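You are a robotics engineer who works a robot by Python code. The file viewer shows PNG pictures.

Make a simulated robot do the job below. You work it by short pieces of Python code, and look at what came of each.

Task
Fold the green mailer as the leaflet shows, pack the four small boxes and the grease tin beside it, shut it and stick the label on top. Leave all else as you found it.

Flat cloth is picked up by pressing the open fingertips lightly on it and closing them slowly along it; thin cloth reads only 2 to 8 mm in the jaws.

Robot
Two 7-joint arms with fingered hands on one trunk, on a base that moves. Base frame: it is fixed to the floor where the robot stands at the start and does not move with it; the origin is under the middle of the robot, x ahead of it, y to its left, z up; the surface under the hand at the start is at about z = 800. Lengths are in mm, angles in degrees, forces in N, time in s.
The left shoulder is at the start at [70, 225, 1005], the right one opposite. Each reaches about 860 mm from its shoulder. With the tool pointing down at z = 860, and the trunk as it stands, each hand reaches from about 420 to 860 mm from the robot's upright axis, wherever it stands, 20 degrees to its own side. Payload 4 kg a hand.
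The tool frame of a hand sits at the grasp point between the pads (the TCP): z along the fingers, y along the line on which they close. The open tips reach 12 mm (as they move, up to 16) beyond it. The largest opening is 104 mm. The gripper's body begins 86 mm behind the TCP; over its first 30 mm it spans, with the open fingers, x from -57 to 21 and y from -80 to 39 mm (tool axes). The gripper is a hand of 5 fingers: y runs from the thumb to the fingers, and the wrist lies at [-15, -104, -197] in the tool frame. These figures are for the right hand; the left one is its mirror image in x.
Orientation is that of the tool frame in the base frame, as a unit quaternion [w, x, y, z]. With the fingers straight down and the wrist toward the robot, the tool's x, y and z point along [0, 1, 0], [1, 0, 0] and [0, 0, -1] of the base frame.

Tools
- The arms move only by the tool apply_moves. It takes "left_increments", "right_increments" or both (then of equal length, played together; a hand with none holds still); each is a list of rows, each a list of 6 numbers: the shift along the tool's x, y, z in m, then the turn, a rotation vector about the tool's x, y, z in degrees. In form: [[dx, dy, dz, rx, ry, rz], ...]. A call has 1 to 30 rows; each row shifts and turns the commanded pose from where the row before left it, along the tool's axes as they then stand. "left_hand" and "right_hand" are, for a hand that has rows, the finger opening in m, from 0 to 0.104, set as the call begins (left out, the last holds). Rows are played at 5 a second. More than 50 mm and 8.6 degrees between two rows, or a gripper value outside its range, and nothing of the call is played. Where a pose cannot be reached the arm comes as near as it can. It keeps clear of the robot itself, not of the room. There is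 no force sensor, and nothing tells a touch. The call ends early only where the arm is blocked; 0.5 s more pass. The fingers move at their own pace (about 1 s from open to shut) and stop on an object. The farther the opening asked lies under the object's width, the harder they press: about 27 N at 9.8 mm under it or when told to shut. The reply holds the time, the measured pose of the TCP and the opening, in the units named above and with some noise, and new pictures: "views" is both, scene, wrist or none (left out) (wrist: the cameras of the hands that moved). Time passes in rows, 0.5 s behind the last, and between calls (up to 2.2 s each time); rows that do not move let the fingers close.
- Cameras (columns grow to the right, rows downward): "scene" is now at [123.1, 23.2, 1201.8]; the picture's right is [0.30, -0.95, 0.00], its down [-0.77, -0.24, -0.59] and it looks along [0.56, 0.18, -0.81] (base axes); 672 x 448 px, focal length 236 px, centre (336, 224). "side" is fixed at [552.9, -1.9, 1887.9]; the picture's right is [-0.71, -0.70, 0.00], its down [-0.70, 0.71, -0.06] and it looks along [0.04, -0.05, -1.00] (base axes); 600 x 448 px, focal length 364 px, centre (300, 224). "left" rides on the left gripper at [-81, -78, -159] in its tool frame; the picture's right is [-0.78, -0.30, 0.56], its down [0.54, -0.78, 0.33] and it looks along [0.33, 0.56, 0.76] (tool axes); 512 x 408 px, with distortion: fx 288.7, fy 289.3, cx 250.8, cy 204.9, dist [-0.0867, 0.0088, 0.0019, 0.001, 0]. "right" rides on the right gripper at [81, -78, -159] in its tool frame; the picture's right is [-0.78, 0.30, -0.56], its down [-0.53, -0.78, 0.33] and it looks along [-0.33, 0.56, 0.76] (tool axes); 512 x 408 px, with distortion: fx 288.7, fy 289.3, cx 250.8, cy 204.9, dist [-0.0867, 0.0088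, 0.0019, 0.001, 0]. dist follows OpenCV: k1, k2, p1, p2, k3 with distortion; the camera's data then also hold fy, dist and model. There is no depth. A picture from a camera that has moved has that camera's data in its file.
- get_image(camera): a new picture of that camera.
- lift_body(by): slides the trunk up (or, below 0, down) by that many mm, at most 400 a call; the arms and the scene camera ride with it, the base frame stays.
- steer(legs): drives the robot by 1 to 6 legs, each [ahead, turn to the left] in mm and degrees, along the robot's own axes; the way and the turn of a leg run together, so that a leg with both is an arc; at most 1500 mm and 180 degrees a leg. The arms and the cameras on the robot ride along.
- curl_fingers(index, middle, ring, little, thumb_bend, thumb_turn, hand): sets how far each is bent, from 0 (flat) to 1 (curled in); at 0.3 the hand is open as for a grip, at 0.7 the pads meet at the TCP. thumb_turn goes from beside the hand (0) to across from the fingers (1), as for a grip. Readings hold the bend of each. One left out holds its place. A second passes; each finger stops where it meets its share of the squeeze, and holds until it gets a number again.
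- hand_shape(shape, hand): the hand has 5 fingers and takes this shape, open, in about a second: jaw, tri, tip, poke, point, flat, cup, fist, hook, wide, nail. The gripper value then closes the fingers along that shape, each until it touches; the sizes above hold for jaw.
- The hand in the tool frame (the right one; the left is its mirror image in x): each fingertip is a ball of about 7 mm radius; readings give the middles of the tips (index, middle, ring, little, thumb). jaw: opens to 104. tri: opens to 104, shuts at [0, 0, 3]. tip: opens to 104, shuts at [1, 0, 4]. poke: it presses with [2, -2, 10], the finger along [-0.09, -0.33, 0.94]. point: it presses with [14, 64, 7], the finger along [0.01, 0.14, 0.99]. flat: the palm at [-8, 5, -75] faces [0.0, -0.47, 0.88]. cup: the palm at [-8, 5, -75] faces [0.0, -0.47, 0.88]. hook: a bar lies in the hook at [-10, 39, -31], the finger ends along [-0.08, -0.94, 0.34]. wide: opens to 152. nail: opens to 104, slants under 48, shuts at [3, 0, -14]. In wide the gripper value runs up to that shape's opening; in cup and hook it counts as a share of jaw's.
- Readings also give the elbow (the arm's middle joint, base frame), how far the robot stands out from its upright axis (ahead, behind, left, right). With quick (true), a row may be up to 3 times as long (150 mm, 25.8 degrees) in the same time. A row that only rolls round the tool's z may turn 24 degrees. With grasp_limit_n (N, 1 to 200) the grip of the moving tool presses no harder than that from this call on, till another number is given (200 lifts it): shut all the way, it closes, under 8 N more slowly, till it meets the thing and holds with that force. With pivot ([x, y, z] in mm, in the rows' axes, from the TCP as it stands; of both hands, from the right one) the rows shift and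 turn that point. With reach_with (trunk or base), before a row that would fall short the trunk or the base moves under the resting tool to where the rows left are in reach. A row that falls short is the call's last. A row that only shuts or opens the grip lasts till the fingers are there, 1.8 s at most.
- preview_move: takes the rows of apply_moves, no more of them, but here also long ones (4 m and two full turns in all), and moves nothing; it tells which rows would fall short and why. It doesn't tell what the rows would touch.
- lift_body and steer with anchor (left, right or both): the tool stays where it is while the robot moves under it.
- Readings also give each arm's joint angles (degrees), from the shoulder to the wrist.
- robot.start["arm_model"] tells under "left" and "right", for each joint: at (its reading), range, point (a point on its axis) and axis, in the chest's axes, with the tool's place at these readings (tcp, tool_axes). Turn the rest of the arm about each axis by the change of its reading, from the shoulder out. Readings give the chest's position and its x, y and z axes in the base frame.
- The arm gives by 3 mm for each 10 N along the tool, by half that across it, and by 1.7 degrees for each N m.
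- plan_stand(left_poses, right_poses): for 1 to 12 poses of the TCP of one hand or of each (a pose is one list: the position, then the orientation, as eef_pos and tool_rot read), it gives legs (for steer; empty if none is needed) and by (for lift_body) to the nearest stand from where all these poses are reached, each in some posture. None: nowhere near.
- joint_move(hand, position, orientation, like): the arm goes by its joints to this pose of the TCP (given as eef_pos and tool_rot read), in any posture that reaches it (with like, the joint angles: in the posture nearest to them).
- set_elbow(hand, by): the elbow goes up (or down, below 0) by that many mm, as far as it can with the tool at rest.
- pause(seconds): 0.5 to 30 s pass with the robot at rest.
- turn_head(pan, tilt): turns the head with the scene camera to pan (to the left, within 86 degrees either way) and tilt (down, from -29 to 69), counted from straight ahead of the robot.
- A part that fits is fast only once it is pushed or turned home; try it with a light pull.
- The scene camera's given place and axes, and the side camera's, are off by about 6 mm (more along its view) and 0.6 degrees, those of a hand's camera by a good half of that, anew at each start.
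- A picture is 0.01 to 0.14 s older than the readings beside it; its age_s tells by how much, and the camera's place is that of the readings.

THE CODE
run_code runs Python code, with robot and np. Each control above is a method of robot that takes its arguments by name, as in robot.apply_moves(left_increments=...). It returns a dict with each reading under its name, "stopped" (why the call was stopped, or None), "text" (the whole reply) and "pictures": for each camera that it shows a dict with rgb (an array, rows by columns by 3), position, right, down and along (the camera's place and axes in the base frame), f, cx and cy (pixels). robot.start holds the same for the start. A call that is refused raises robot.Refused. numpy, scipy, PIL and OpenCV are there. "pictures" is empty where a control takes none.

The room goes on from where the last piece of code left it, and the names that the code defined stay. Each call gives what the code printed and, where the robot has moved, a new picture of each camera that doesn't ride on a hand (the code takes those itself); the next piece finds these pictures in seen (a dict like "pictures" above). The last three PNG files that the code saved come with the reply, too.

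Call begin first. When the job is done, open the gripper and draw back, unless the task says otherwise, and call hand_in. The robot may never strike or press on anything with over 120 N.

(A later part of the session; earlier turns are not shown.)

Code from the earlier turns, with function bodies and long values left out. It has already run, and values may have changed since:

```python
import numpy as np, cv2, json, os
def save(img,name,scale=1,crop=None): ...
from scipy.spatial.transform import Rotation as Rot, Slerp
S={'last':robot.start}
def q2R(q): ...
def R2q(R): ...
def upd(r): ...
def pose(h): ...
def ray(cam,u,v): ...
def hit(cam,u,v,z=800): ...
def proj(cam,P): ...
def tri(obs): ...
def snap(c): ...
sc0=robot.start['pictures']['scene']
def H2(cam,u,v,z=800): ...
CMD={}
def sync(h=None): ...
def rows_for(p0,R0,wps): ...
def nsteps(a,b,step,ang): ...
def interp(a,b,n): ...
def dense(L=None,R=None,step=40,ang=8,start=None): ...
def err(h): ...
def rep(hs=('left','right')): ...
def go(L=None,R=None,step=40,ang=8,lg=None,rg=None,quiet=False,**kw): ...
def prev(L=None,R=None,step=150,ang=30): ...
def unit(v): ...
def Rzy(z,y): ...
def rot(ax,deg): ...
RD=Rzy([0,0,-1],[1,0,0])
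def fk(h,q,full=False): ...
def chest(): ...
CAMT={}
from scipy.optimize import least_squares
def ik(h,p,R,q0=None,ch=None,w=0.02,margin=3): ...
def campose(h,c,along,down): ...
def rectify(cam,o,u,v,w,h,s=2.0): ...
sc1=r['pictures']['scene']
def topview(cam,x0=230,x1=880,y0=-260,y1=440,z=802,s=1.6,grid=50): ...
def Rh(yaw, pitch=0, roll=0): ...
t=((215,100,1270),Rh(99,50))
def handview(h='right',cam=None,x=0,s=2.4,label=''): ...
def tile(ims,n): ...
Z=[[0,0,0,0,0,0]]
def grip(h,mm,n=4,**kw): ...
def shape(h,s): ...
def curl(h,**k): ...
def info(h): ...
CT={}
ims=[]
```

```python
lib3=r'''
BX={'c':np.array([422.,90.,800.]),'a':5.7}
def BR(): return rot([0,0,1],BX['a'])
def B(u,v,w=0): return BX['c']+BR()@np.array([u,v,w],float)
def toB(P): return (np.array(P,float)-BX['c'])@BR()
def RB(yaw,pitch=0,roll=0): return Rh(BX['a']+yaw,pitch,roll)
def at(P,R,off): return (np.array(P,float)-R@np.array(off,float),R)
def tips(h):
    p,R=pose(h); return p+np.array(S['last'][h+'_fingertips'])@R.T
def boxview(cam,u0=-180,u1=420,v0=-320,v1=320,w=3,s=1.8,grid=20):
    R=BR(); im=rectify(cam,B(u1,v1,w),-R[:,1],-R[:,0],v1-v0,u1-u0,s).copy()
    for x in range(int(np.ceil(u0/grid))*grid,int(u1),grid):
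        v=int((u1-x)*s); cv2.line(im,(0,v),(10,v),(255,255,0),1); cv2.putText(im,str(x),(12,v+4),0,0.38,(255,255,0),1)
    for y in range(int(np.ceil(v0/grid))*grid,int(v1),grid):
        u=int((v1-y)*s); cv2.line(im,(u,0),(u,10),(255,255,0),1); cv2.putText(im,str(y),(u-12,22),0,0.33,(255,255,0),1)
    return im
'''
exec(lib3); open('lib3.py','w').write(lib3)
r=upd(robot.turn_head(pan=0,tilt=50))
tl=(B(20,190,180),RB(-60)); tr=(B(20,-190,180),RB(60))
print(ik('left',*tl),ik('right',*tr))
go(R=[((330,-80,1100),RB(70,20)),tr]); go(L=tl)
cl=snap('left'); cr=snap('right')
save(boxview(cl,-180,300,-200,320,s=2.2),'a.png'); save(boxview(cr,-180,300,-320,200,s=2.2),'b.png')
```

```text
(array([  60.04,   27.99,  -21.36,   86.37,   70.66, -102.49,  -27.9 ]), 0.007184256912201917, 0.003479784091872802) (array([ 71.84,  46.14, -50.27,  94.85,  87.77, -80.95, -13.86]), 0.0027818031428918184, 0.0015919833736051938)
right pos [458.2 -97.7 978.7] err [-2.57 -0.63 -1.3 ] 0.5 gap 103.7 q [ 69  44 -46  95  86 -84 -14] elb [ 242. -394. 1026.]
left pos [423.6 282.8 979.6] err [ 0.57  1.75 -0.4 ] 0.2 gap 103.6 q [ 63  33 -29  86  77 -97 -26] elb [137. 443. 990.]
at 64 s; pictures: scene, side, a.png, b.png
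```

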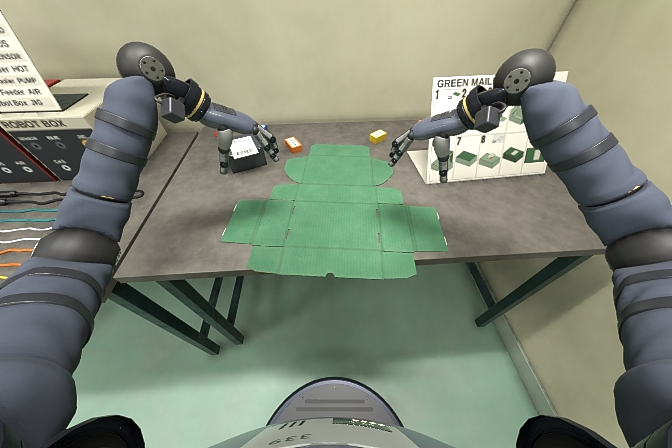

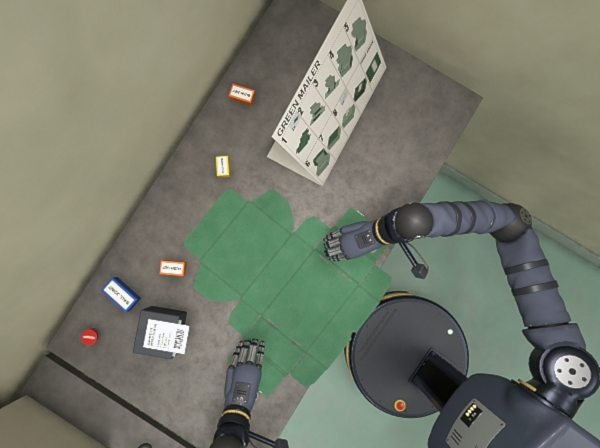

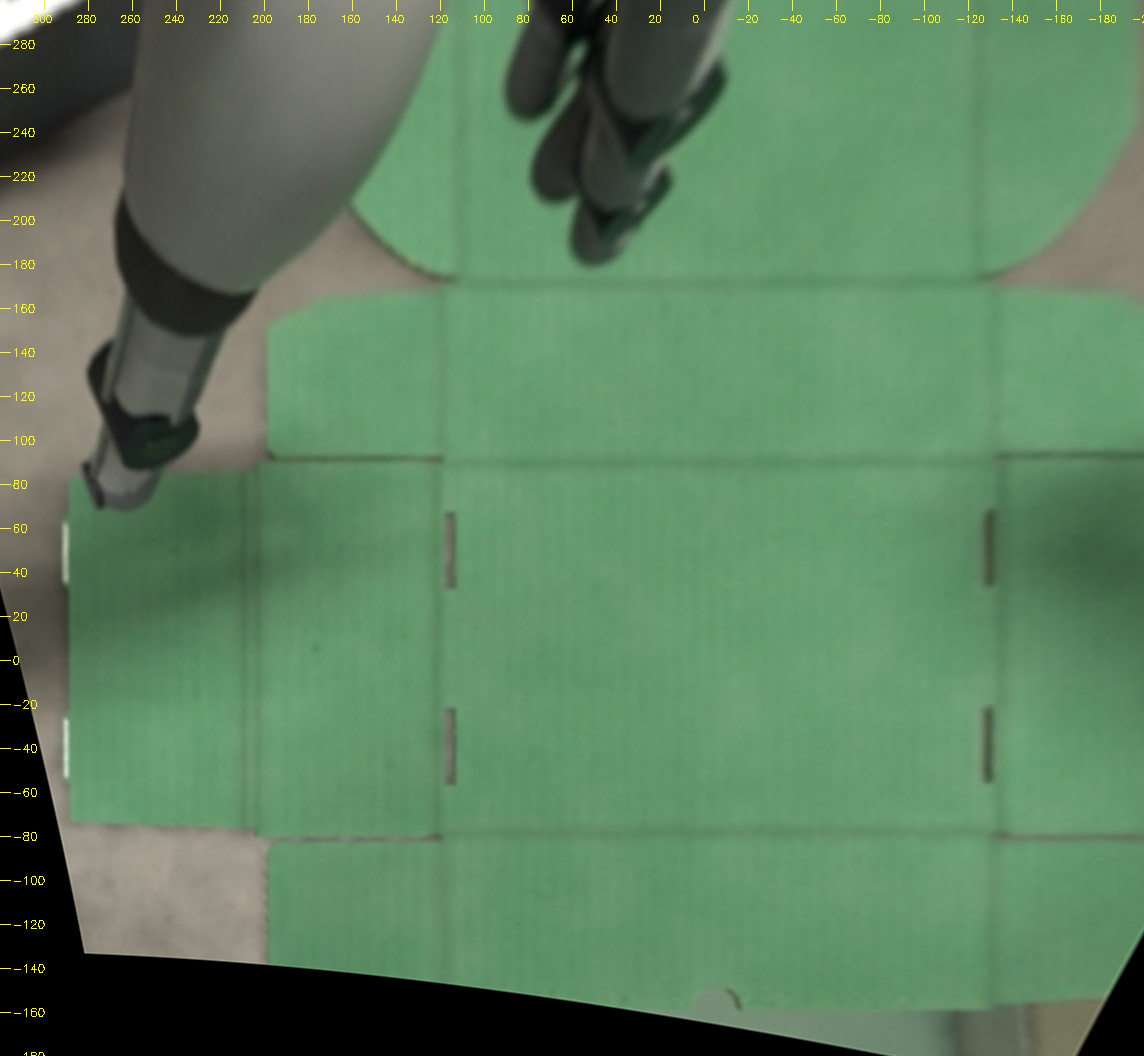

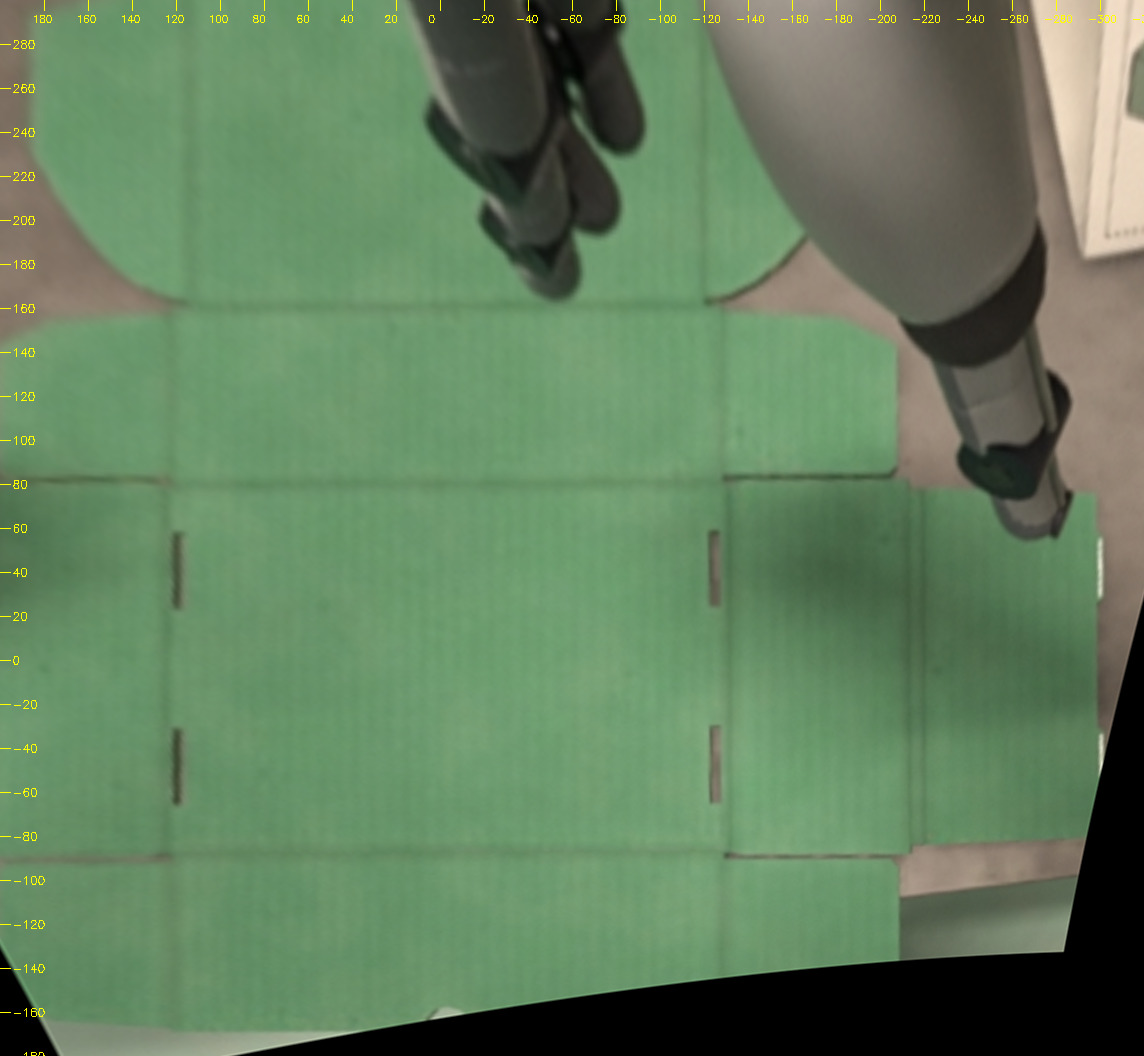

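```python
views=[('left',cl),('right',cr),('scene',snap('scene')),('side',snap('side')),('scene',sc1),('scene',sc0)]
def aim(h,R,target,dist,px=(120,150)):
    # tool pose with orientation R so that target is seen at pixel px (mirrored for left)
    u=px[0] if h=='right' else 512-px[0]
    d=unit([(u-251)/289,(px[1]-205)/289,1]); dw=R@CAMT[h][1]@d
    c=np.array(target)-dw*dist; return (c-R@CAMT[h][0],R)
plans={}
for h,sg in (('right',1),('left',-1)):
    L_=[]
    for yaw,pit,rol,dist in ((90,0,0,330),(90,25,0,400),(60,20,20,360),(30,-10,0,330),(0,0,0,360),(20,20,-20,420),(110,0,15,380)):
        R=RB(sg*yaw,pit,sg*rol); t=aim(h,R,B(0,-sg*40,0),dist)
        q,e1,e2=ik(h,*t); print(h,yaw,pit,rol,toB(t[0]).round(),q.round(),round(e1,1))
        if e1<1: L_.append(t)
    plans[h]=L_
```

```text
right 90 0 0 [ 115. -130.  123.] [ 77.  18. -49.  46.  89. -91. -64.] 0.0
right 90 25 0 [ 123. -232.  112.] [ 74.  24. -34.  25. 101. -98. -88.] 0.1
right 60 20 20 [  52. -243.   57.] [ 45.  44. -30.  73. 104. -72. -40.] 0.0
right 30 -10 0 [  -1. -174.  137.] [ 68.  41. -52. 104.  66. -92.  25.] 0.0
right 0 0 0 [-106. -159.  149.] [  65.   42.  -53.  135.   50. -112.   74.] 0.0
right 20 20 -20 [-161. -172.  176.] [  82.   41.  -65.  141.   55. -112.   59.] 38.2
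right 110 0 15 [190. -94. 129.] [ 92.   1. -80.   7. 115. -91. -91.] 47.5
left 90 0 0 [123. 124. 124.] [ 84.   6. -36.  20.  74. -96. -81.] 0.1
left 90 25 0 [132. 225. 117.] [  83.   17.  -30.    7.   92.  -98. -100.] 14.8
left 60 20 20 [ 63. 242.  58.] [ 53.  29. -17.  53.  90. -89. -51.] 0.0
left 30 -10 0 [  9. 177. 137.] [  59.   31.  -34.   96.   58. -100.    7.] 0.0
left 0 0 0 [-98. 167. 150.] [  51.   39.  -34.  132.   46. -112.   52.] 0.0
left 20 20 -20 [-152.  177.  183.] [  50.   45.  -26.  141.   52. -105.   26.] 30.4
left 110 0 15 [195.  84. 128.] [ 92.  -1. -74.   7. 107. -89. -96.] 57.2
at 64 s; pictures: none, as the robot has not moved
```

```python
for h,sg in (('right',1),('left',-1)):
    for (u,v,w),yaw,pit,rol in (((60,-130,120),90,0,0),((50,-190,120),70,20,0),((20,-190,130),50,0,20),((0,-170,135),30,-10,0),((-80,-140,150),5,0,0),((-40,-130,150),45,10,-15),((30,-160,240),60,0,0)):
        t=(B(u,sg*v,w),RB(sg*yaw,pit,sg*rol))
        q,e1,e2=ik(h,*t)
        if e1>1: print('skip',h,u,v,w); continue
        ok=go(**{h[0].upper():t},quiet=True)
        if not ok: break
        upd(robot.pause(seconds=0.5))
        views.append((h,snap(h)))
    go(**{h[0].upper():(B(0,-sg*230,200),RB(sg*60))})
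for pan,tilt in ((20,60),(-20,45),(0,50)):
    r=upd(robot.turn_head(pan=pan,tilt=tilt)); upd(robot.pause(seconds=0.5)); views.append(('scene',snap('scene')))
print(len(views))
LM=np.array([[44.5,122],[-44.5,122],[44.5,-122],[-44.5,-122],[44.5,295.5],[-44.5,295.5],[44.5,-295.5],[-44.5,-295.5]])
def patch(cam,uv,s=4):
    R=BR(); return rectify(cam,B(uv[0]+32,uv[1]+20,3),-R[:,1],-R[:,0],40,64,s)
rows=[]
for h,c in views: rows.append(np.vstack([cv2.resize(patch(c,l),(50,80)) for l in LM]))
save(np.hstack(rows),'a.png',1)
```

```text
right pos [ 445.3 -140.6 1000.8] err [ 0.46 -1.74  0.8 ] 0.3 gap 103.7 q [ 75  54 -52  98  95 -81 -16] elb [ 216. -437. 1061.]
left pos [400.5 317.6 998.5] err [ 1.34 -1.26 -1.5 ] 0.3 gap 103.6 q [ 68  44 -38  88  89 -92 -27] elb [ 103.  487. 1029.]
23
at 96 s; pictures: scene, side, a.png
```

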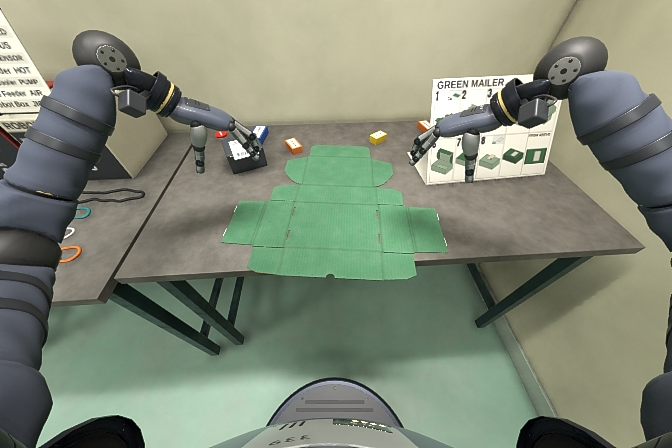

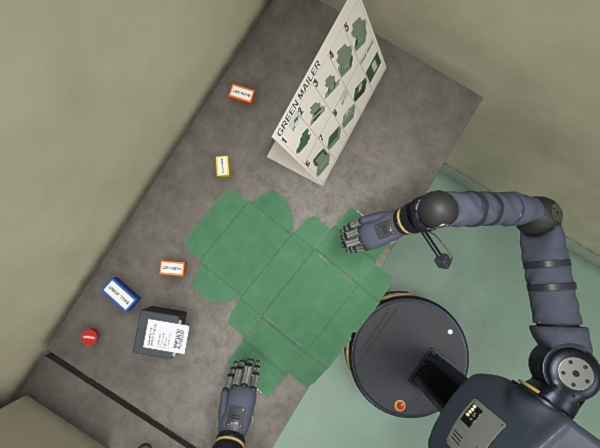

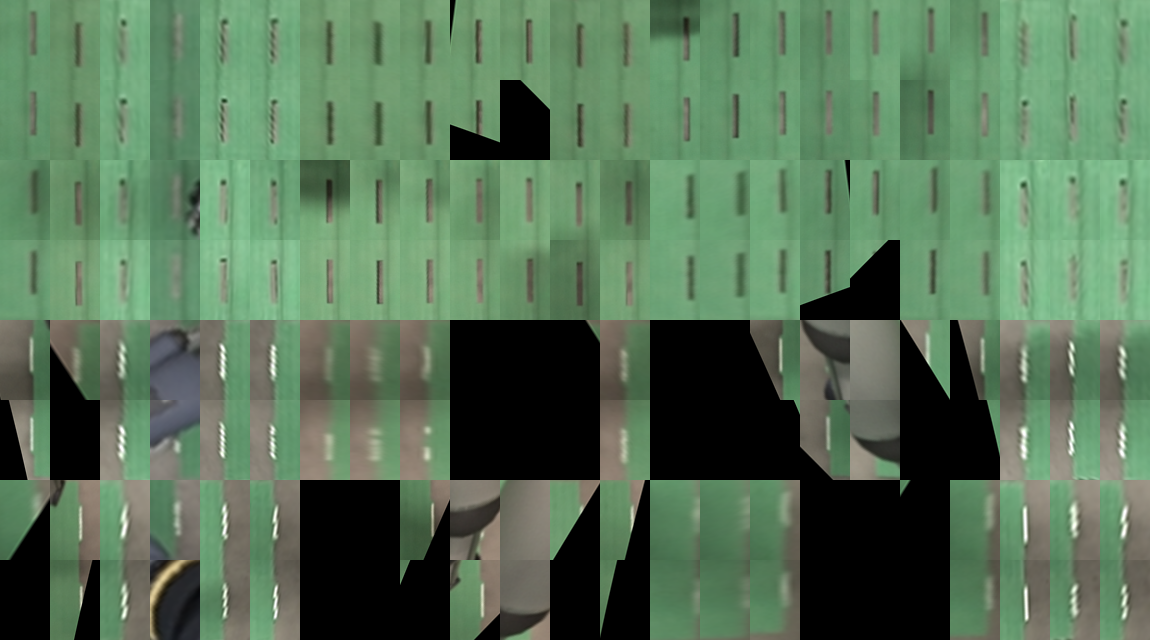

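```python
obs=[]
for vi,(h,c) in enumerate(views):
    for li,l in enumerate(LM):
        s=4; P=patch(c,l,s).astype(np.float32)
        if li<4:
            f=-P[...,1]; T=np.zeros((44*s,14*s),np.float32); T[5*s:39*s,int(4.5*s):int(9.5*s)]=1
        else:
            f=P[...,0]+P[...,1]+P[...,2]; T=np.zeros((38*s,12*s),np.float32); T[int(5.5*s):int(32.5*s),int(4.5*s):int(7.5*s)]=1
        T=cv2.GaussianBlur(T,(0,0),3)
        m=cv2.matchTemplate(f,T,cv2.TM_CCOEFF_NORMED); _,mx,_,loc=cv2.minMaxLoc(m)
        sub=P[loc[1]:loc[1]+T.shape[0],loc[0]:loc[0]+T.shape[1]]
        if mx<0.6 or (sub.sum(2)<5).any(): continue
        u=l[0]+32-(loc[1]+T.shape[0]/2-.5)/s; v=l[1]+20-(loc[0]+T.shape[1]/2-.5)/s
        obs.append((vi,li,proj(c,B(u,v,3))[0],mx))
print(len(obs))
names=['left','right','scene','side']
def corr(c,d):
    c=dict(c); M=np.stack([c['right'],c['down'],c['along']],1)
    c['position']=np.array(c['position'])+M@d[:3]; M=M@Rot.from_rotvec(np.radians(d[3:])).as_matrix()
    c['right'],c['down'],c['along']=M.T; return c
def res(x,full=False):
    d={n:x[6*i:6*i+6] for i,n in enumerate(names)}; cx,cy,cz,a,su,sv,tv=x[24:31]
    Rb=rot([0,0,1],a); out=[]; cs=[corr(c,d[h]) for h,c in views]
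    for vi,li,px,mx in obs:
        l=np.sign(LM[li])*np.array([su,sv if li<4 else tv])
        P=np.array([cx,cy,cz])+Rb@np.array([l[0],l[1],0])
        out.append(proj(cs[vi],P)[0]-px)
    out=np.array(out)
    if full: return out
    pri=np.r_[d['left']/[2,2,2,.25,.25,.25],d['right']/[2,2,2,.25,.25,.25],d['scene']/[4,4,6,.4,.4,.4],d['side']/[4,4,6,.4,.4,.4]]
    return np.r_[out.ravel()/0.7,pri]
x0=np.r_[np.zeros(24),422,90,803,5.7,44.5,122,295.5]
sol=least_squares(res,x0,loss='soft_l1'); x=sol.x
for i,n in enumerate(names): print(n,x[6*i:6*i+6])
print(x[24:]); o=res(x,True)
for n in names: print(n,np.sqrt(np.mean([(e**2).sum() for e,ob in zip(o,obs) if views[ob[0]][0]==n])))
print(np.sqrt(np.diag(np.linalg.inv(sol.jac.T@sol.jac)))[24:])
```

```text
128
left [ 4.76  2.95 -3.17 -0.18  0.22 -0.03]
right [-1.91  0.65  0.85 -0.05  0.24 -0.03]
scene [ 4.28  2.96 -0.21  0.12  0.01 -0.18]
side [ 0.68 -0.47  1.73  0.1   0.14  0.22]
[420.87  86.44 801.62   5.9   44.68 122.32 297.25]
left 0.8371592194891508
right 1.0917561440581331
scene 0.3503159069491584
side 1.6181596201789243
[0.35 0.39 0.64 0.11 0.16 0.34 0.69]
at 96 s; pictures: none, as the robot has not moved
```

```python
CAL={n:x[6*i:6*i+6].copy() for i,n in enumerate(names)}
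BX['c']=np.array([420.9,86.4,800.]); BX['a']=5.9
lib4=r'''
def snap(c): return corr(robot.get_image(camera=c)['pictures'][c],CAL[c])
def T_(R=np.eye(3),t=(0,0,0)):
    M=np.eye(4); M[:3,:3]=R; M[:3,3]=t; return M
def child(M,p,yaw,ang):
    # child frame: x outward from the hinge, y along the hinge, z = inner face normal
    return M@T_(rot([0,0,1],yaw),(p[0],p[1],0))@T_(rot([0,1,0],-ang))
ANG=dict(F=0,K=0,FL=0,FR=0,KL=0,KR=0,SL=0,SR=0,PL=0,PR=0,IL=0,IR=0,LID=0,TK=0,DL=0,DR=0)
def rect(l,w): return [(0,-w),(l,-w),(l,w),(0,w)]
def model(**kw):
    A=dict(ANG); A.update(kw); M0=T_(BR(),B(0,0,1)); F={}
    F['floor']=(M0,[(-84.5,-127),(84.5,-127),(84.5,127),(-84.5,127)])
    F['F']=(child(M0,(-84.5,0),180,A['F']),rect(80.5,125))
    F['K']=(child(M0,(84.5,0),0,A['K']),rect(81.5,125))
    ear=[(0,3),(80,3),(80,64),(60,76),(0,79)]
    for n,par,sg in (('FL','F',-1),('FR','F',1),('KL','K',1),('KR','K',-1)):
        F[n]=(child(F[par][0],(0,sg*125),sg*90,A[n]),[(a,-sg*b) for a,b in ear])
    for s,sg in (('L',1),('R',-1)):
        F['S'+s]=(child(M0,(0,sg*127),sg*90,A['S'+s]),rect(83,85.5))
        F['P'+s]=(child(F['S'+s][0],(83,0),0,A['P'+s]),rect(6.5,82))
        F['I'+s]=(child(F['P'+s][0],(6.5,0),0,A['I'+s]),[(0,-81),(78.5,-79),(78.5,79),(0,81)])
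    F['LID']=(child(F['K'][0],(81.5,0),0,A['LID']),rect(163,118))
    F['TK']=(child(F['LID'][0],(163,0),0,A['TK']),[(0,-113),(58,-112),(69,-107),(73,-96),(73,96),(69,107),(58,112),(0,113)])
    dust=[(0,2),(18,7),(35,20),(52,42),(71,72),(71,132),(0,156)]
    for n,sg in (('DL',1),('DR',-1)):
        F[n]=(child(F['LID'][0],(0,sg*118),sg*90,A[n]),[(a,-sg*b) for a,b in dust])
    return F
def pp(F,n,x,y,z=0): return (F[n][0]@np.array([x,y,z,1.]))[:3]
def overlay(cam,s=2,crop=None,only=None,**kw):
    im=cv2.resize(cam['rgb'],None,fx=s,fy=s,interpolation=cv2.INTER_CUBIC)
    F=model(**kw)
    for n,(M,poly) in F.items():
        if only is not None and n not in only: continue
        P=np.array([pp(F,n,a,b) for a,b in poly]); P=np.vstack([np.linspace(P[i],P[(i+1)%len(P)],8) for i in range(len(P))])
        ok=(P-cam['position'])@cam['along']>30
        d=P-cam['position']; ok&=np.hypot(d@cam['right'],d@cam['down'])<1.9*(d@cam['along'])
        uv=(proj(cam,P)+0.5)*s-0.5
        for i in range(len(P)-1):
            if ok[i] and ok[i+1]: cv2.line(im,tuple((uv[i]*16).astype(int).tolist()),tuple((uv[i+1]*16).astype(int).tolist()),(255,0,80),1,cv2.LINE_AA,4)
    if crop is not None: im=im[int(crop[1]*s):int(crop[3]*s),int(crop[0]*s):int(crop[2]*s)]
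    return im
'''
exec(lib4); open('lib4.py','w').write(lib4)
save(overlay(snap('scene'),4,(200,125,470,295)),'a.png')
save(overlay(corr(views[12][1],CAL['right']),2),'b.png')
save(boxview(corr(views[3][1],CAL['side']),-180,420,-320,320,w=1.6),'c.png')
```

```text
at 96 s; pictures: a.png, b.png, c.png
```

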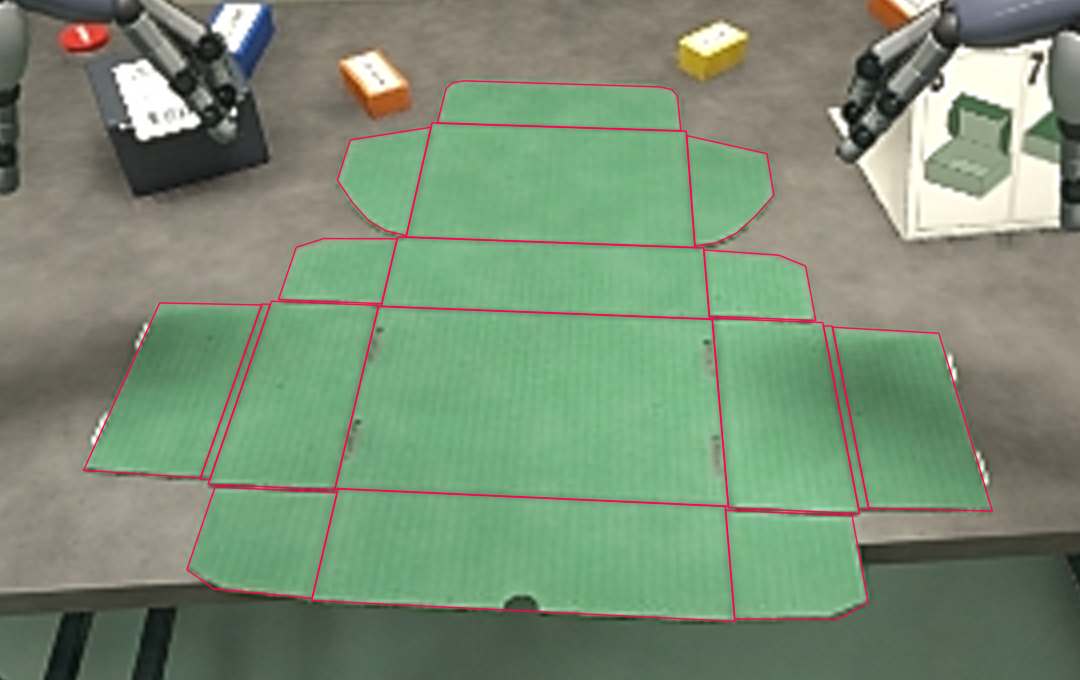

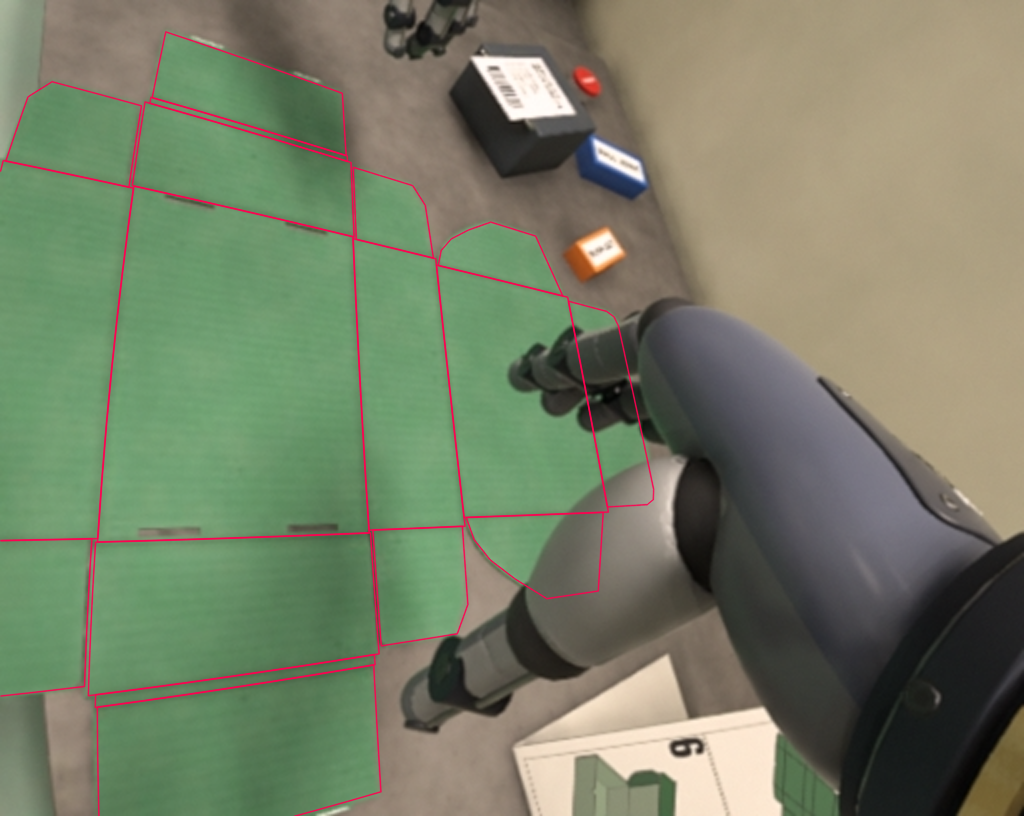

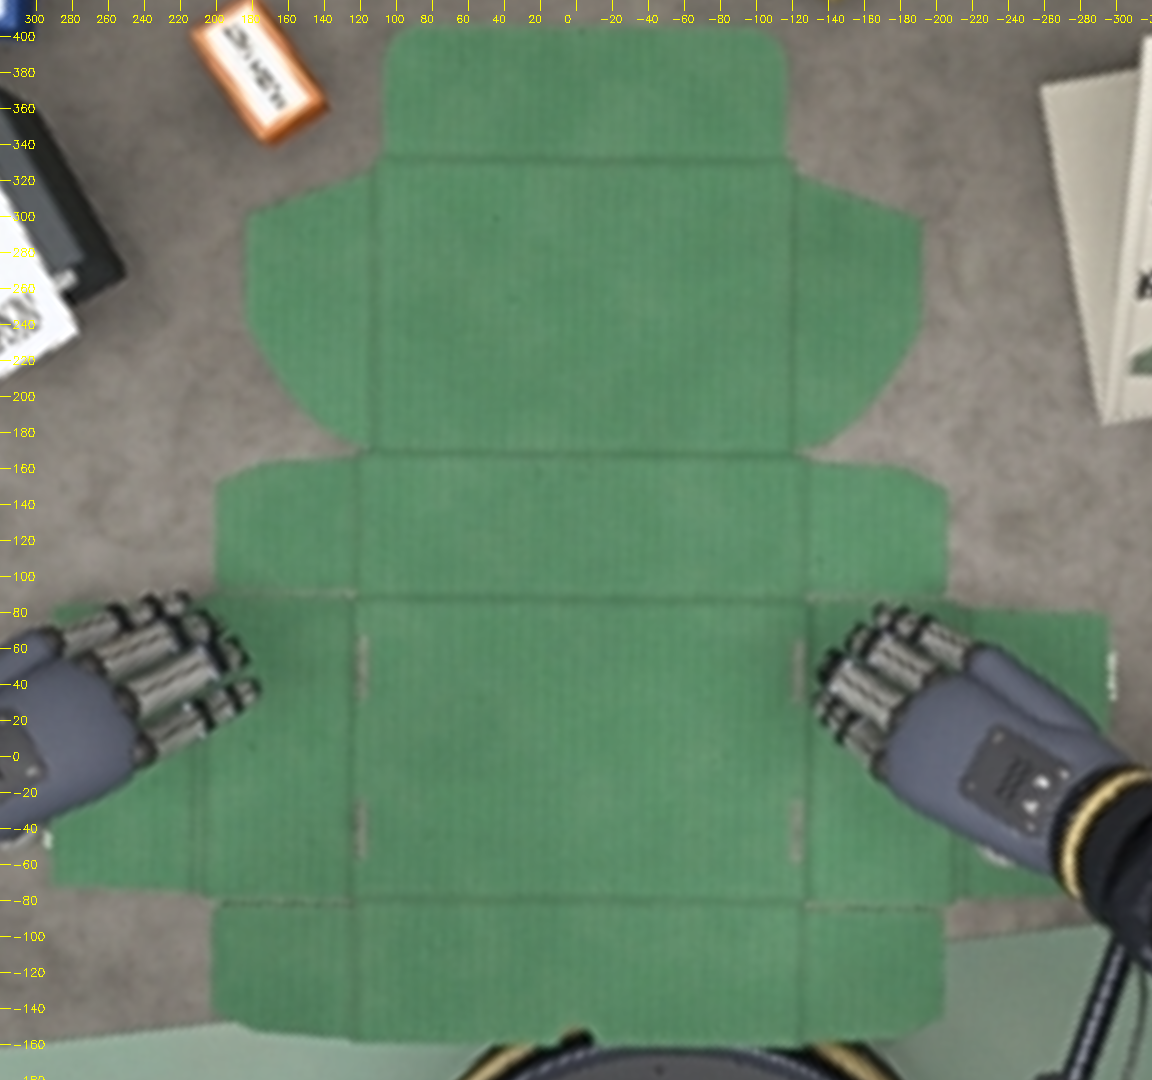

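```python
cs=corr(views[3][1],CAL['side']); raw=views[3][1]
pts={(352,597):(84.5,127),(806,602):(84.5,-127),(353,898):(-84.5,127),(806,902):(-84.5,-127),(374,159):(329,118),(795,162):(329,-118),(1112,676):(44.7,-297),(354,1041):(-165,125),(373,453):(166,118),(794,456):(166,-118)}
px=np.array([proj(cs,B(420-b/1.8,320-a/1.8,1.6))[0] for a,b in pts]); PW=np.array([B(*p,1.6) for p in pts.values()])
s2=least_squares(lambda d:np.r_[((proj(corr(raw,d),PW)-px)/0.4).ravel(),d/[4,4,6,.4,.4,.4]],np.zeros(6)); print(s2.x,np.abs(s2.fun).max()); CAL['side']=s2.x
def chk(h,wps,q0=None):
    q=q0
    for p,R in wps:
        q,e1,e2=ik(h,p,R,q); print(h,toB(p).round(),q.round().astype(int),round(e1,1),round(e2,1))
holdL=(B(0,55,12),RB(-75))
chk('left',[holdL])
TH=np.array([0.5,-38,3])
def fw(th,v=-60,r=62,off=9):
    t=np.radians(th); return B(-84.5-r*np.cos(t)-off*np.sin(t),v,1+r*np.sin(t)-off*np.cos(t))
def fwp(th,**k): return at(fw(th,**k),RB(15,np.interp(th,[0,90,140],[40,10,0])),TH)
chk('right',[at(B(-195,-60,-20),RB(15,40),TH)]+[fwp(t) for t in (0,30,60,90,120,140)])
```

```text
[ 0.19 -1.45 -5.46 -0.08  0.13 -0.28] 1.1058627290361045
left [-0. 55. 12.] [ 54  26 -51  86  76 -75 -34] 0.0 0.0
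right [-169.  -53.    7.] [ 20  37 -81 137 -49 -79  75] 0.0 0.0
right [-120.  -53.   19.] [ 26  37 -76 134 -39 -76  75] 0.0 0.0
right [-112.  -52.   46.] [ 33  34 -70 138 -17 -85  66] 0.0 0.0
right [-90. -52.  66.] [ 41  31 -62 135   4 -92  60] 0.0 0.0
right [-58. -51.  73.] [ 47  27 -56 126  20 -95  55] 0.0 0.0
right [-25. -51.  65.] [ 51  25 -54 115  27 -93  50] 0.0 0.0
right [ -6. -51.  51.] [ 52  23 -54 108  30 -92  47] 0.0 0.0
at 96 s; pictures: none, as the robot has not moved
```

```python
go(L=(B(-5,70,40),RB(-75)),lg=50)
for w in (18,15,13,11,9):
    go(L=(B(-5,70,w),None),quiet=True); print(w,toB(pose('left')[0]),toB(tips('left'))[:,2],S['last']['left_finger_gap'])
TH=np.array([0.5,-38,3])
t0=at(B(-195,-75,-20),RB(15,40),TH)
go(R=[(t0[0]+np.array([0,0,110]),t0[1])],rg=60); info('right')
```

```text
left pos [410.7 156.3 839.4] err [ 1.97  0.78 -0.6 ] 0.4 gap 49.7 q [ 56  29 -50  88  79 -77 -33] elb [132. 417. 949.]
18 [-2.7  70.15 16.2 ] [12.7  12.64 16.4  28.96 13.12] 50.1
15 [-3.26 70.61 14.4 ] [10.9  10.84 14.6  27.16 11.32] 50.4
13 [-3.18 70.4  14.3 ] [10.8  10.74 14.5  27.06 11.22] 50.5
11 [-3.19 70.3  14.3 ] [10.8  10.78 14.57 27.15 11.21] 50.5
9 [-3.36 70.62 14.9 ] [10.89 11.38 15.17 27.75 11.81] 50.4
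right pos [337.3 -56.9 954.5] err [ 77.09 -57.88  37.78] 25.3 gap 56.8 q [ 56  62 -55 144  39 -64  48] elb [ 166. -472. 1016.]
jaw 56.8 [0.48, 0.47, 0.47, 0.46, 0.49, 1.0] [[6.0, 36.3, 3.9], [-11.7, 36.8, 4.0], [-27.0, 37.8, 0.2], [-43.2, 39.8, -11.6], [0.0, -33.9, 2.8]]
at 102 s; pictures: scene, side
```

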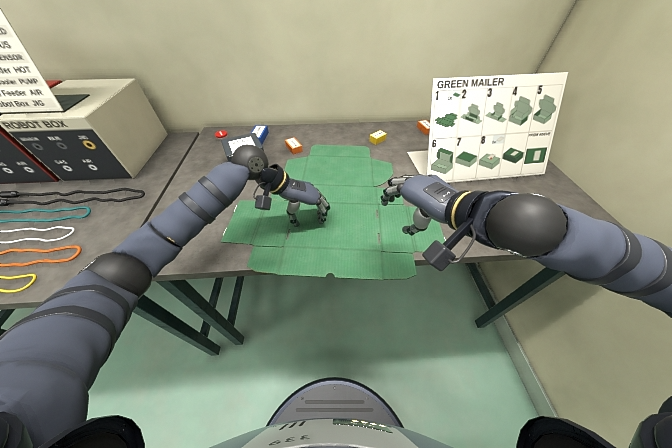

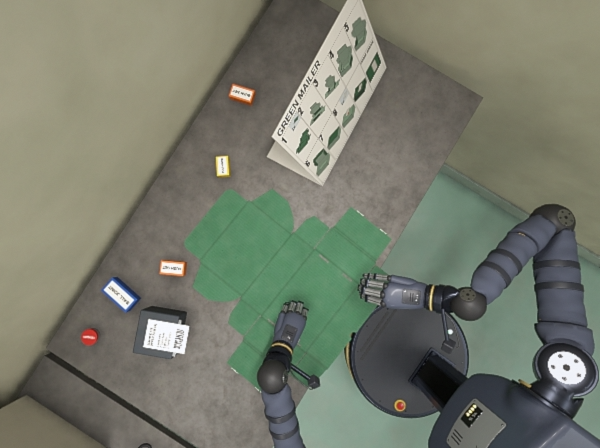

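```python
print(S['last']['text']); print(S['last'].keys())
sync('right')
r=robot.preview_move(right_increments=[[0,0,0,0,0,0]]); print(r['text']); print(tips('right'))
```

```text
time_s: 102.2
left_eef_pos: [410.6, 156.1, 815.0]
left_tool_rot: [0.001, 0.983, 0.183, 0.002]
left_finger_gap: 50.4
left_shape: jaw
left_bend: [0.51, 0.51, 0.51, 0.51, 0.5, 1.0]
left_fingertips: [[-5.7, 32.4, 3.6], [10.9, 31.8, 3.7], [26.7, 33.0, -0.1], [42.0, 34.0, -12.7], [0.2, -34.3, 3.0]]
left_joint angles: [53.7, 28.7, -50.5, 87.4, 77.4, -74.8, -34.9]
left_elbow: [126.9, 413.7, 937.0]
right_eef_pos: [337.3, -56.9, 954.5]
right_tool_rot: [0.115, 0.408, 0.89, 0.166]
right_finger_gap: 56.8
right_shape: jaw
right_bend: [0.48, 0.47, 0.47, 0.46, 0.49, 1.0]
right_fingertips: [[6.0, 36.3, 3.9], [-11.7, 36.8, 4.0], [-27.0, 37.8, 0.2], [-43.2, 39.8, -11.6], [0.0, -33.9, 2.8]]
right_joint angles: [55.8, 62.1, -54.6, 143.9, 39.3, -63.9, 47.8]
right_elbow: [165.8, -471.6, 1016.5]
right hand out of reach, approached as far as the arm can: row 5 (row 5: joint 4 at its end (1 is at the shoulder); short by 13.0 mm and 3.0 degrees)
right joints allow a turn about the tool's z of: [0.0, -240.0]
trunk travel left (down, up): [-599.0, 341.0]
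robot x, y, heading: [-128.6, -0.1, 8.7]
stands out: [622.0, 270.0, 451.0, 580.0]
chest position: [-128.2, -0.7, 1102.7]
chest axes: [[0.9883, 0.1526, 0.001], [-0.1526, 0.9883, 0.0002], [-0.001, -0.0004, 1.0]]
head pan, tilt: [0.0, 49.9]
dict_keys(['stopped', 'text', 'time_s', 'left_eef_pos', 'left_tool_rot', 'left_finger_gap', 'left_shape', 'left_bend', 'left_fingertips', 'left_joint angles', 'left_elbow', 'right_eef_pos', 'right_tool_rot', 'right_finger_gap', 'right_shape', 'right_bend', 'right_fingertips', 'right_joint angles', 'right_elbow', 'right hand out of reach, approached as far as the arm can', "right joints allow a turn about the tool's z of", 'trunk travel left (down, up)', 'robot x, y, heading', 'stands out', 'chest position', 'chest axes', 'head pan, tilt', 'pictures'])
every row is in reach
right fingertips at the last pose, as now bent (base frame): [[361.0, -31.0, 962.0], [373.0, -43.0, 964.0], [383.0, -56.0, 969.0], [390.0, -69.0, 982.0], [317.0, -79.0, 936.0]]
[[359.78 -29.32 964.64]
 [371.49 -42.53 965.97]
 [380.68 -54.39 970.91]
 [388.42 -67.94 983.65]
 [314.91 -77.07 938.72]]
at 102 s; pictures: scene, side
```

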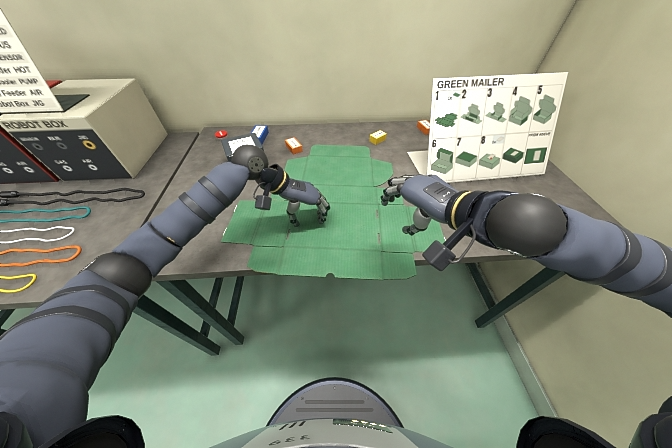

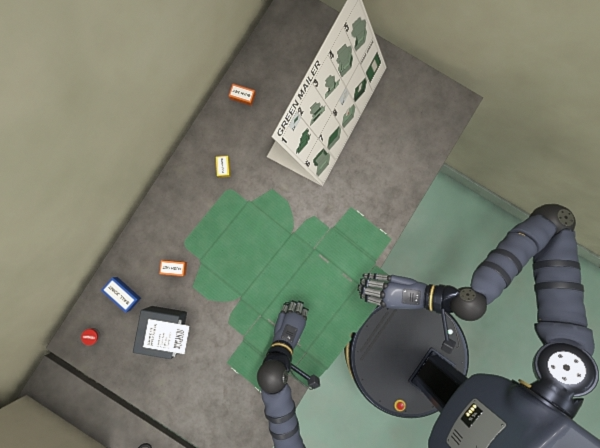

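```python
lib5=r'''
def bad(r): return [l for l in r['text'].split('\n') if 'out of reach' in l or 'short by' in l or 'blocked' in l or 'fall short' in l or 'falls short' in l]
def ptips(h,rows=None):
    r=robot.preview_move(**{h+'_increments':rows or Z})
    l=[x for x in r['text'].split('\n') if x.startswith(h+' fingertips at the last')][0]
    return np.array(json.loads(l.split(':',1)[1]))
def resync(h):
    p,R=pose(h); d=(ptips(h)-tips(h)).mean(0); CMD[h]=(p+d,R); return d
def go(L=None,R=None,step=40,ang=8,lg=None,rg=None,quiet=False,check=True,**kw):
    D=dense(L,R,step,ang); n=len(next(iter(D.values())))
    if check:
        m=int(np.ceil(n/30)); idx=sorted(set(list(range(m-1,n,m))+[n-1]))[-30:]
        r=robot.preview_move(**{k+'_increments':rows_for(*CMD[k],[D[k][i] for i in idx]) for k in D})
        if not r['text'].startswith('every row is in reach'):
            print('PREVIEW(n=%d):'%len(idx),'\n'.join(l for l in r['text'].split('\n') if 'fingertips at' not in l)); raise RuntimeError('not in reach')
    for i in range(0,n,30):
        a=dict(kw)
        for k in D: a[k+'_increments']=rows_for(*CMD[k],D[k][i:i+30])
        if lg is not None and i==0: a['left_hand']=lg/1000.
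        if rg is not None and i==0: a['right_hand']=rg/1000.
        r=upd(robot.apply_moves(**a))
        for k in D: CMD[k]=D[k][min(i+30,n)-1]
        if r.get('stopped') or bad(r):
            print(bad(r)); rep(list(D))
            for k in D: resync(k)
            raise RuntimeError('stopped')
    if not quiet: rep(list(D))
    return True
def rep(hs=('left','right')):
    r=S['last']
    for h in hs:
        e=err(h); print(h,'B',toB(r[h+'_eef_pos']).round(1),'err',(e[0]@BR()).round(1),e[1],'gap',r[h+'_finger_gap'],'q',np.array(r[h+'_joint angles']).round().astype(int))
'''
exec(lib5); open('lib5.py','w').write(lib5)
print('left preview-measured',(ptips('left')-tips('left')).mean(0),'cmd-measured',CMD['left'][0]-pose('left')[0])
print(resync('right'))
go(L=(B(-5,70,11),None))
t0=at(B(-190,-60,-18),RB(15,40),TH)
go(R=[(B(-100,-75,90),RB(25,30)),(t0[0]+np.array([0,0,40]),t0[1]),t0])
print(toB(tips('right')))
```

```text
left preview-measured [-0.6  -0.75 -7.41] cmd-measured [-1.87 -0.58 -6.  ]
[ 1.74 -1.35 -2.18]
left B [-3.  70.9 15. ] err [2.  0.9 4. ] 0.3 gap 50.1 q [ 54  29 -50  88  77 -75 -35]
PREVIEW(n=6): right hand would fall short: row 1, 2, 4, 5 (row 1: joint 4 at its end (1 is at the shoulder); short by 19.0 mm and 3.0 degrees; another posture of the arm reaches the last pose; with reach_with the robot looks for a place from which the rows are in reach)
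Traceback (most recent call last):
  File "code23", line 40, in <module>
    go(R=[(B(-100,-75,90),RB(25,30)),(t0[0]+np.array([0,0,40]),t0[1]),t0])
    ~~^^^^^^^^^^^^^^^^^^^^^^^^^^^^^^^^^^^^^^^^^^^^^^^^^^^^^^^^^^^^^^^^^^^^
RuntimeError: not in reach
at 103 s; pictures: scene, side
```

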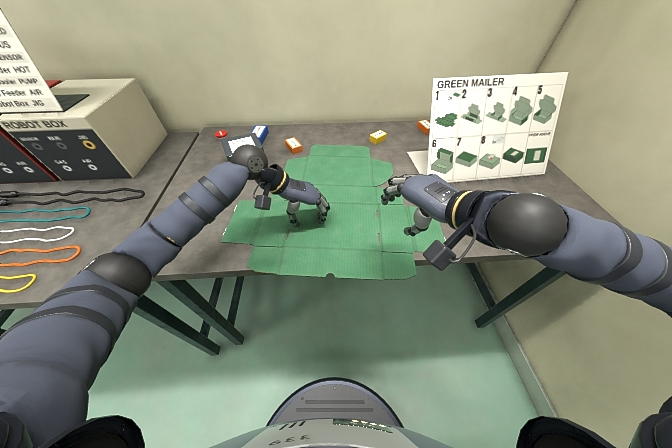

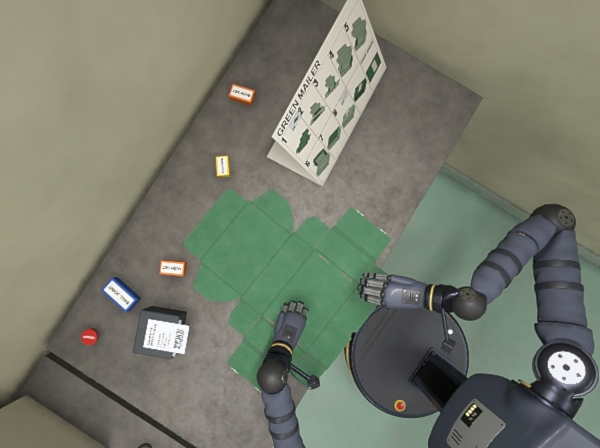

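```python
def resync(h):
    p,R=pose(h); d=(ptips(h)-tips(h)).mean(0); CMD[h]=(p+d,R); return d
def both_sync():
    return resync('left'),resync('right')
upd(robot.lift_body(by=80)); print(both_sync())
go(L=[(B(-5,70,25),RB(-75))]); go(L=(B(-5,70,10.5),None),step=8)
go(R=[(B(-80,-70,100),RB(20,25)),(t0[0]+np.array([0,0,40]),t0[1]),t0])
print(toB(tips('right')))
r=upd(robot.turn_head(pan=0,tilt=52))
```

```text
(array([-0.24,  0.33,  1.94]), array([-0.3 ,  0.77,  1.87]))
left B [-6.7 71.4 25.5] err [-1.7  1.4  0.5] 0.1 gap 50.1 q [ 48  28 -52  83  75 -68 -41]
left B [-6.2 70.1 14.6] err [-1.2  0.1  4.1] 0.3 gap 50.3 q [ 47  27 -53  82  75 -67 -42]
right B [-162.3  -53.6   10.6] err [ 1.3 -0.2  1.9] 0.2 gap 59.6 q [ 14  37 -80 124 -57 -69  86]
[[-133.77  -40.32   31.27]
 [-129.6   -56.9    31.31]
 [-127.25  -72.11   34.86]
 [-128.91  -89.33   45.18]
 [-188.41  -60.56  -16.58]]
at 110 s; pictures: scene, side
```

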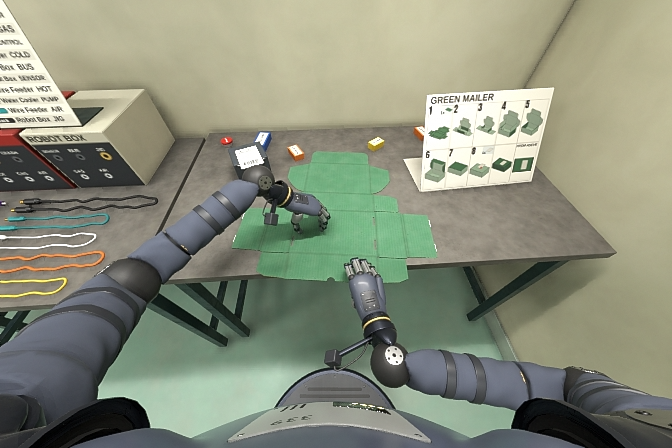

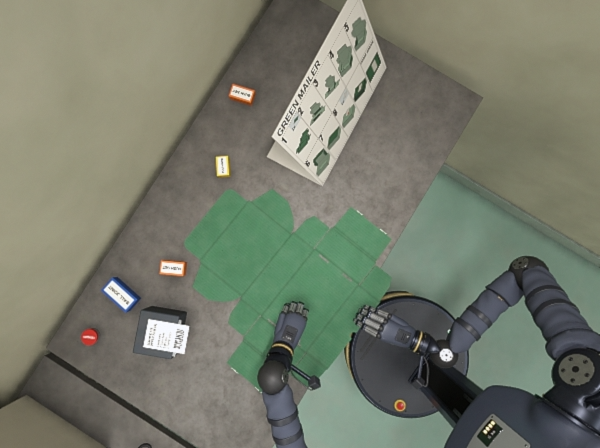

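```python
go(R=[at(B(-150,-60,-18),RB(15,40),TH)]+[fwp(t,r=65) for t in (0,10,20,30,45)],step=10)
rep(['left'])
def look(hs=('right','left'),crop=(210,130,460,300),**kw):
    S['im']={c:snap(c) for c in ('scene','side')+tuple(hs)}
    save(overlay(S['im']['scene'],4,crop,**kw),'a.png')
    for h,n in zip(hs,('b.png','c.png')): save(overlay(S['im'][h],2,**kw),n)
look(F=45)
```

```text
right B [-104.2  -53.7   58.4] err [ 0.5 -1.8 -1. ] 0.4 gap 63.0 q [ 29  35 -70 130 -18 -77  68]
left B [-3.5 68.5 16.2] err [ 1.5 -1.5  5.7] 0.5 gap 49.4 q [ 47  27 -52  82  75 -67 -42]
at 113 s; pictures: scene, side, a.png, b.png, c.png
```

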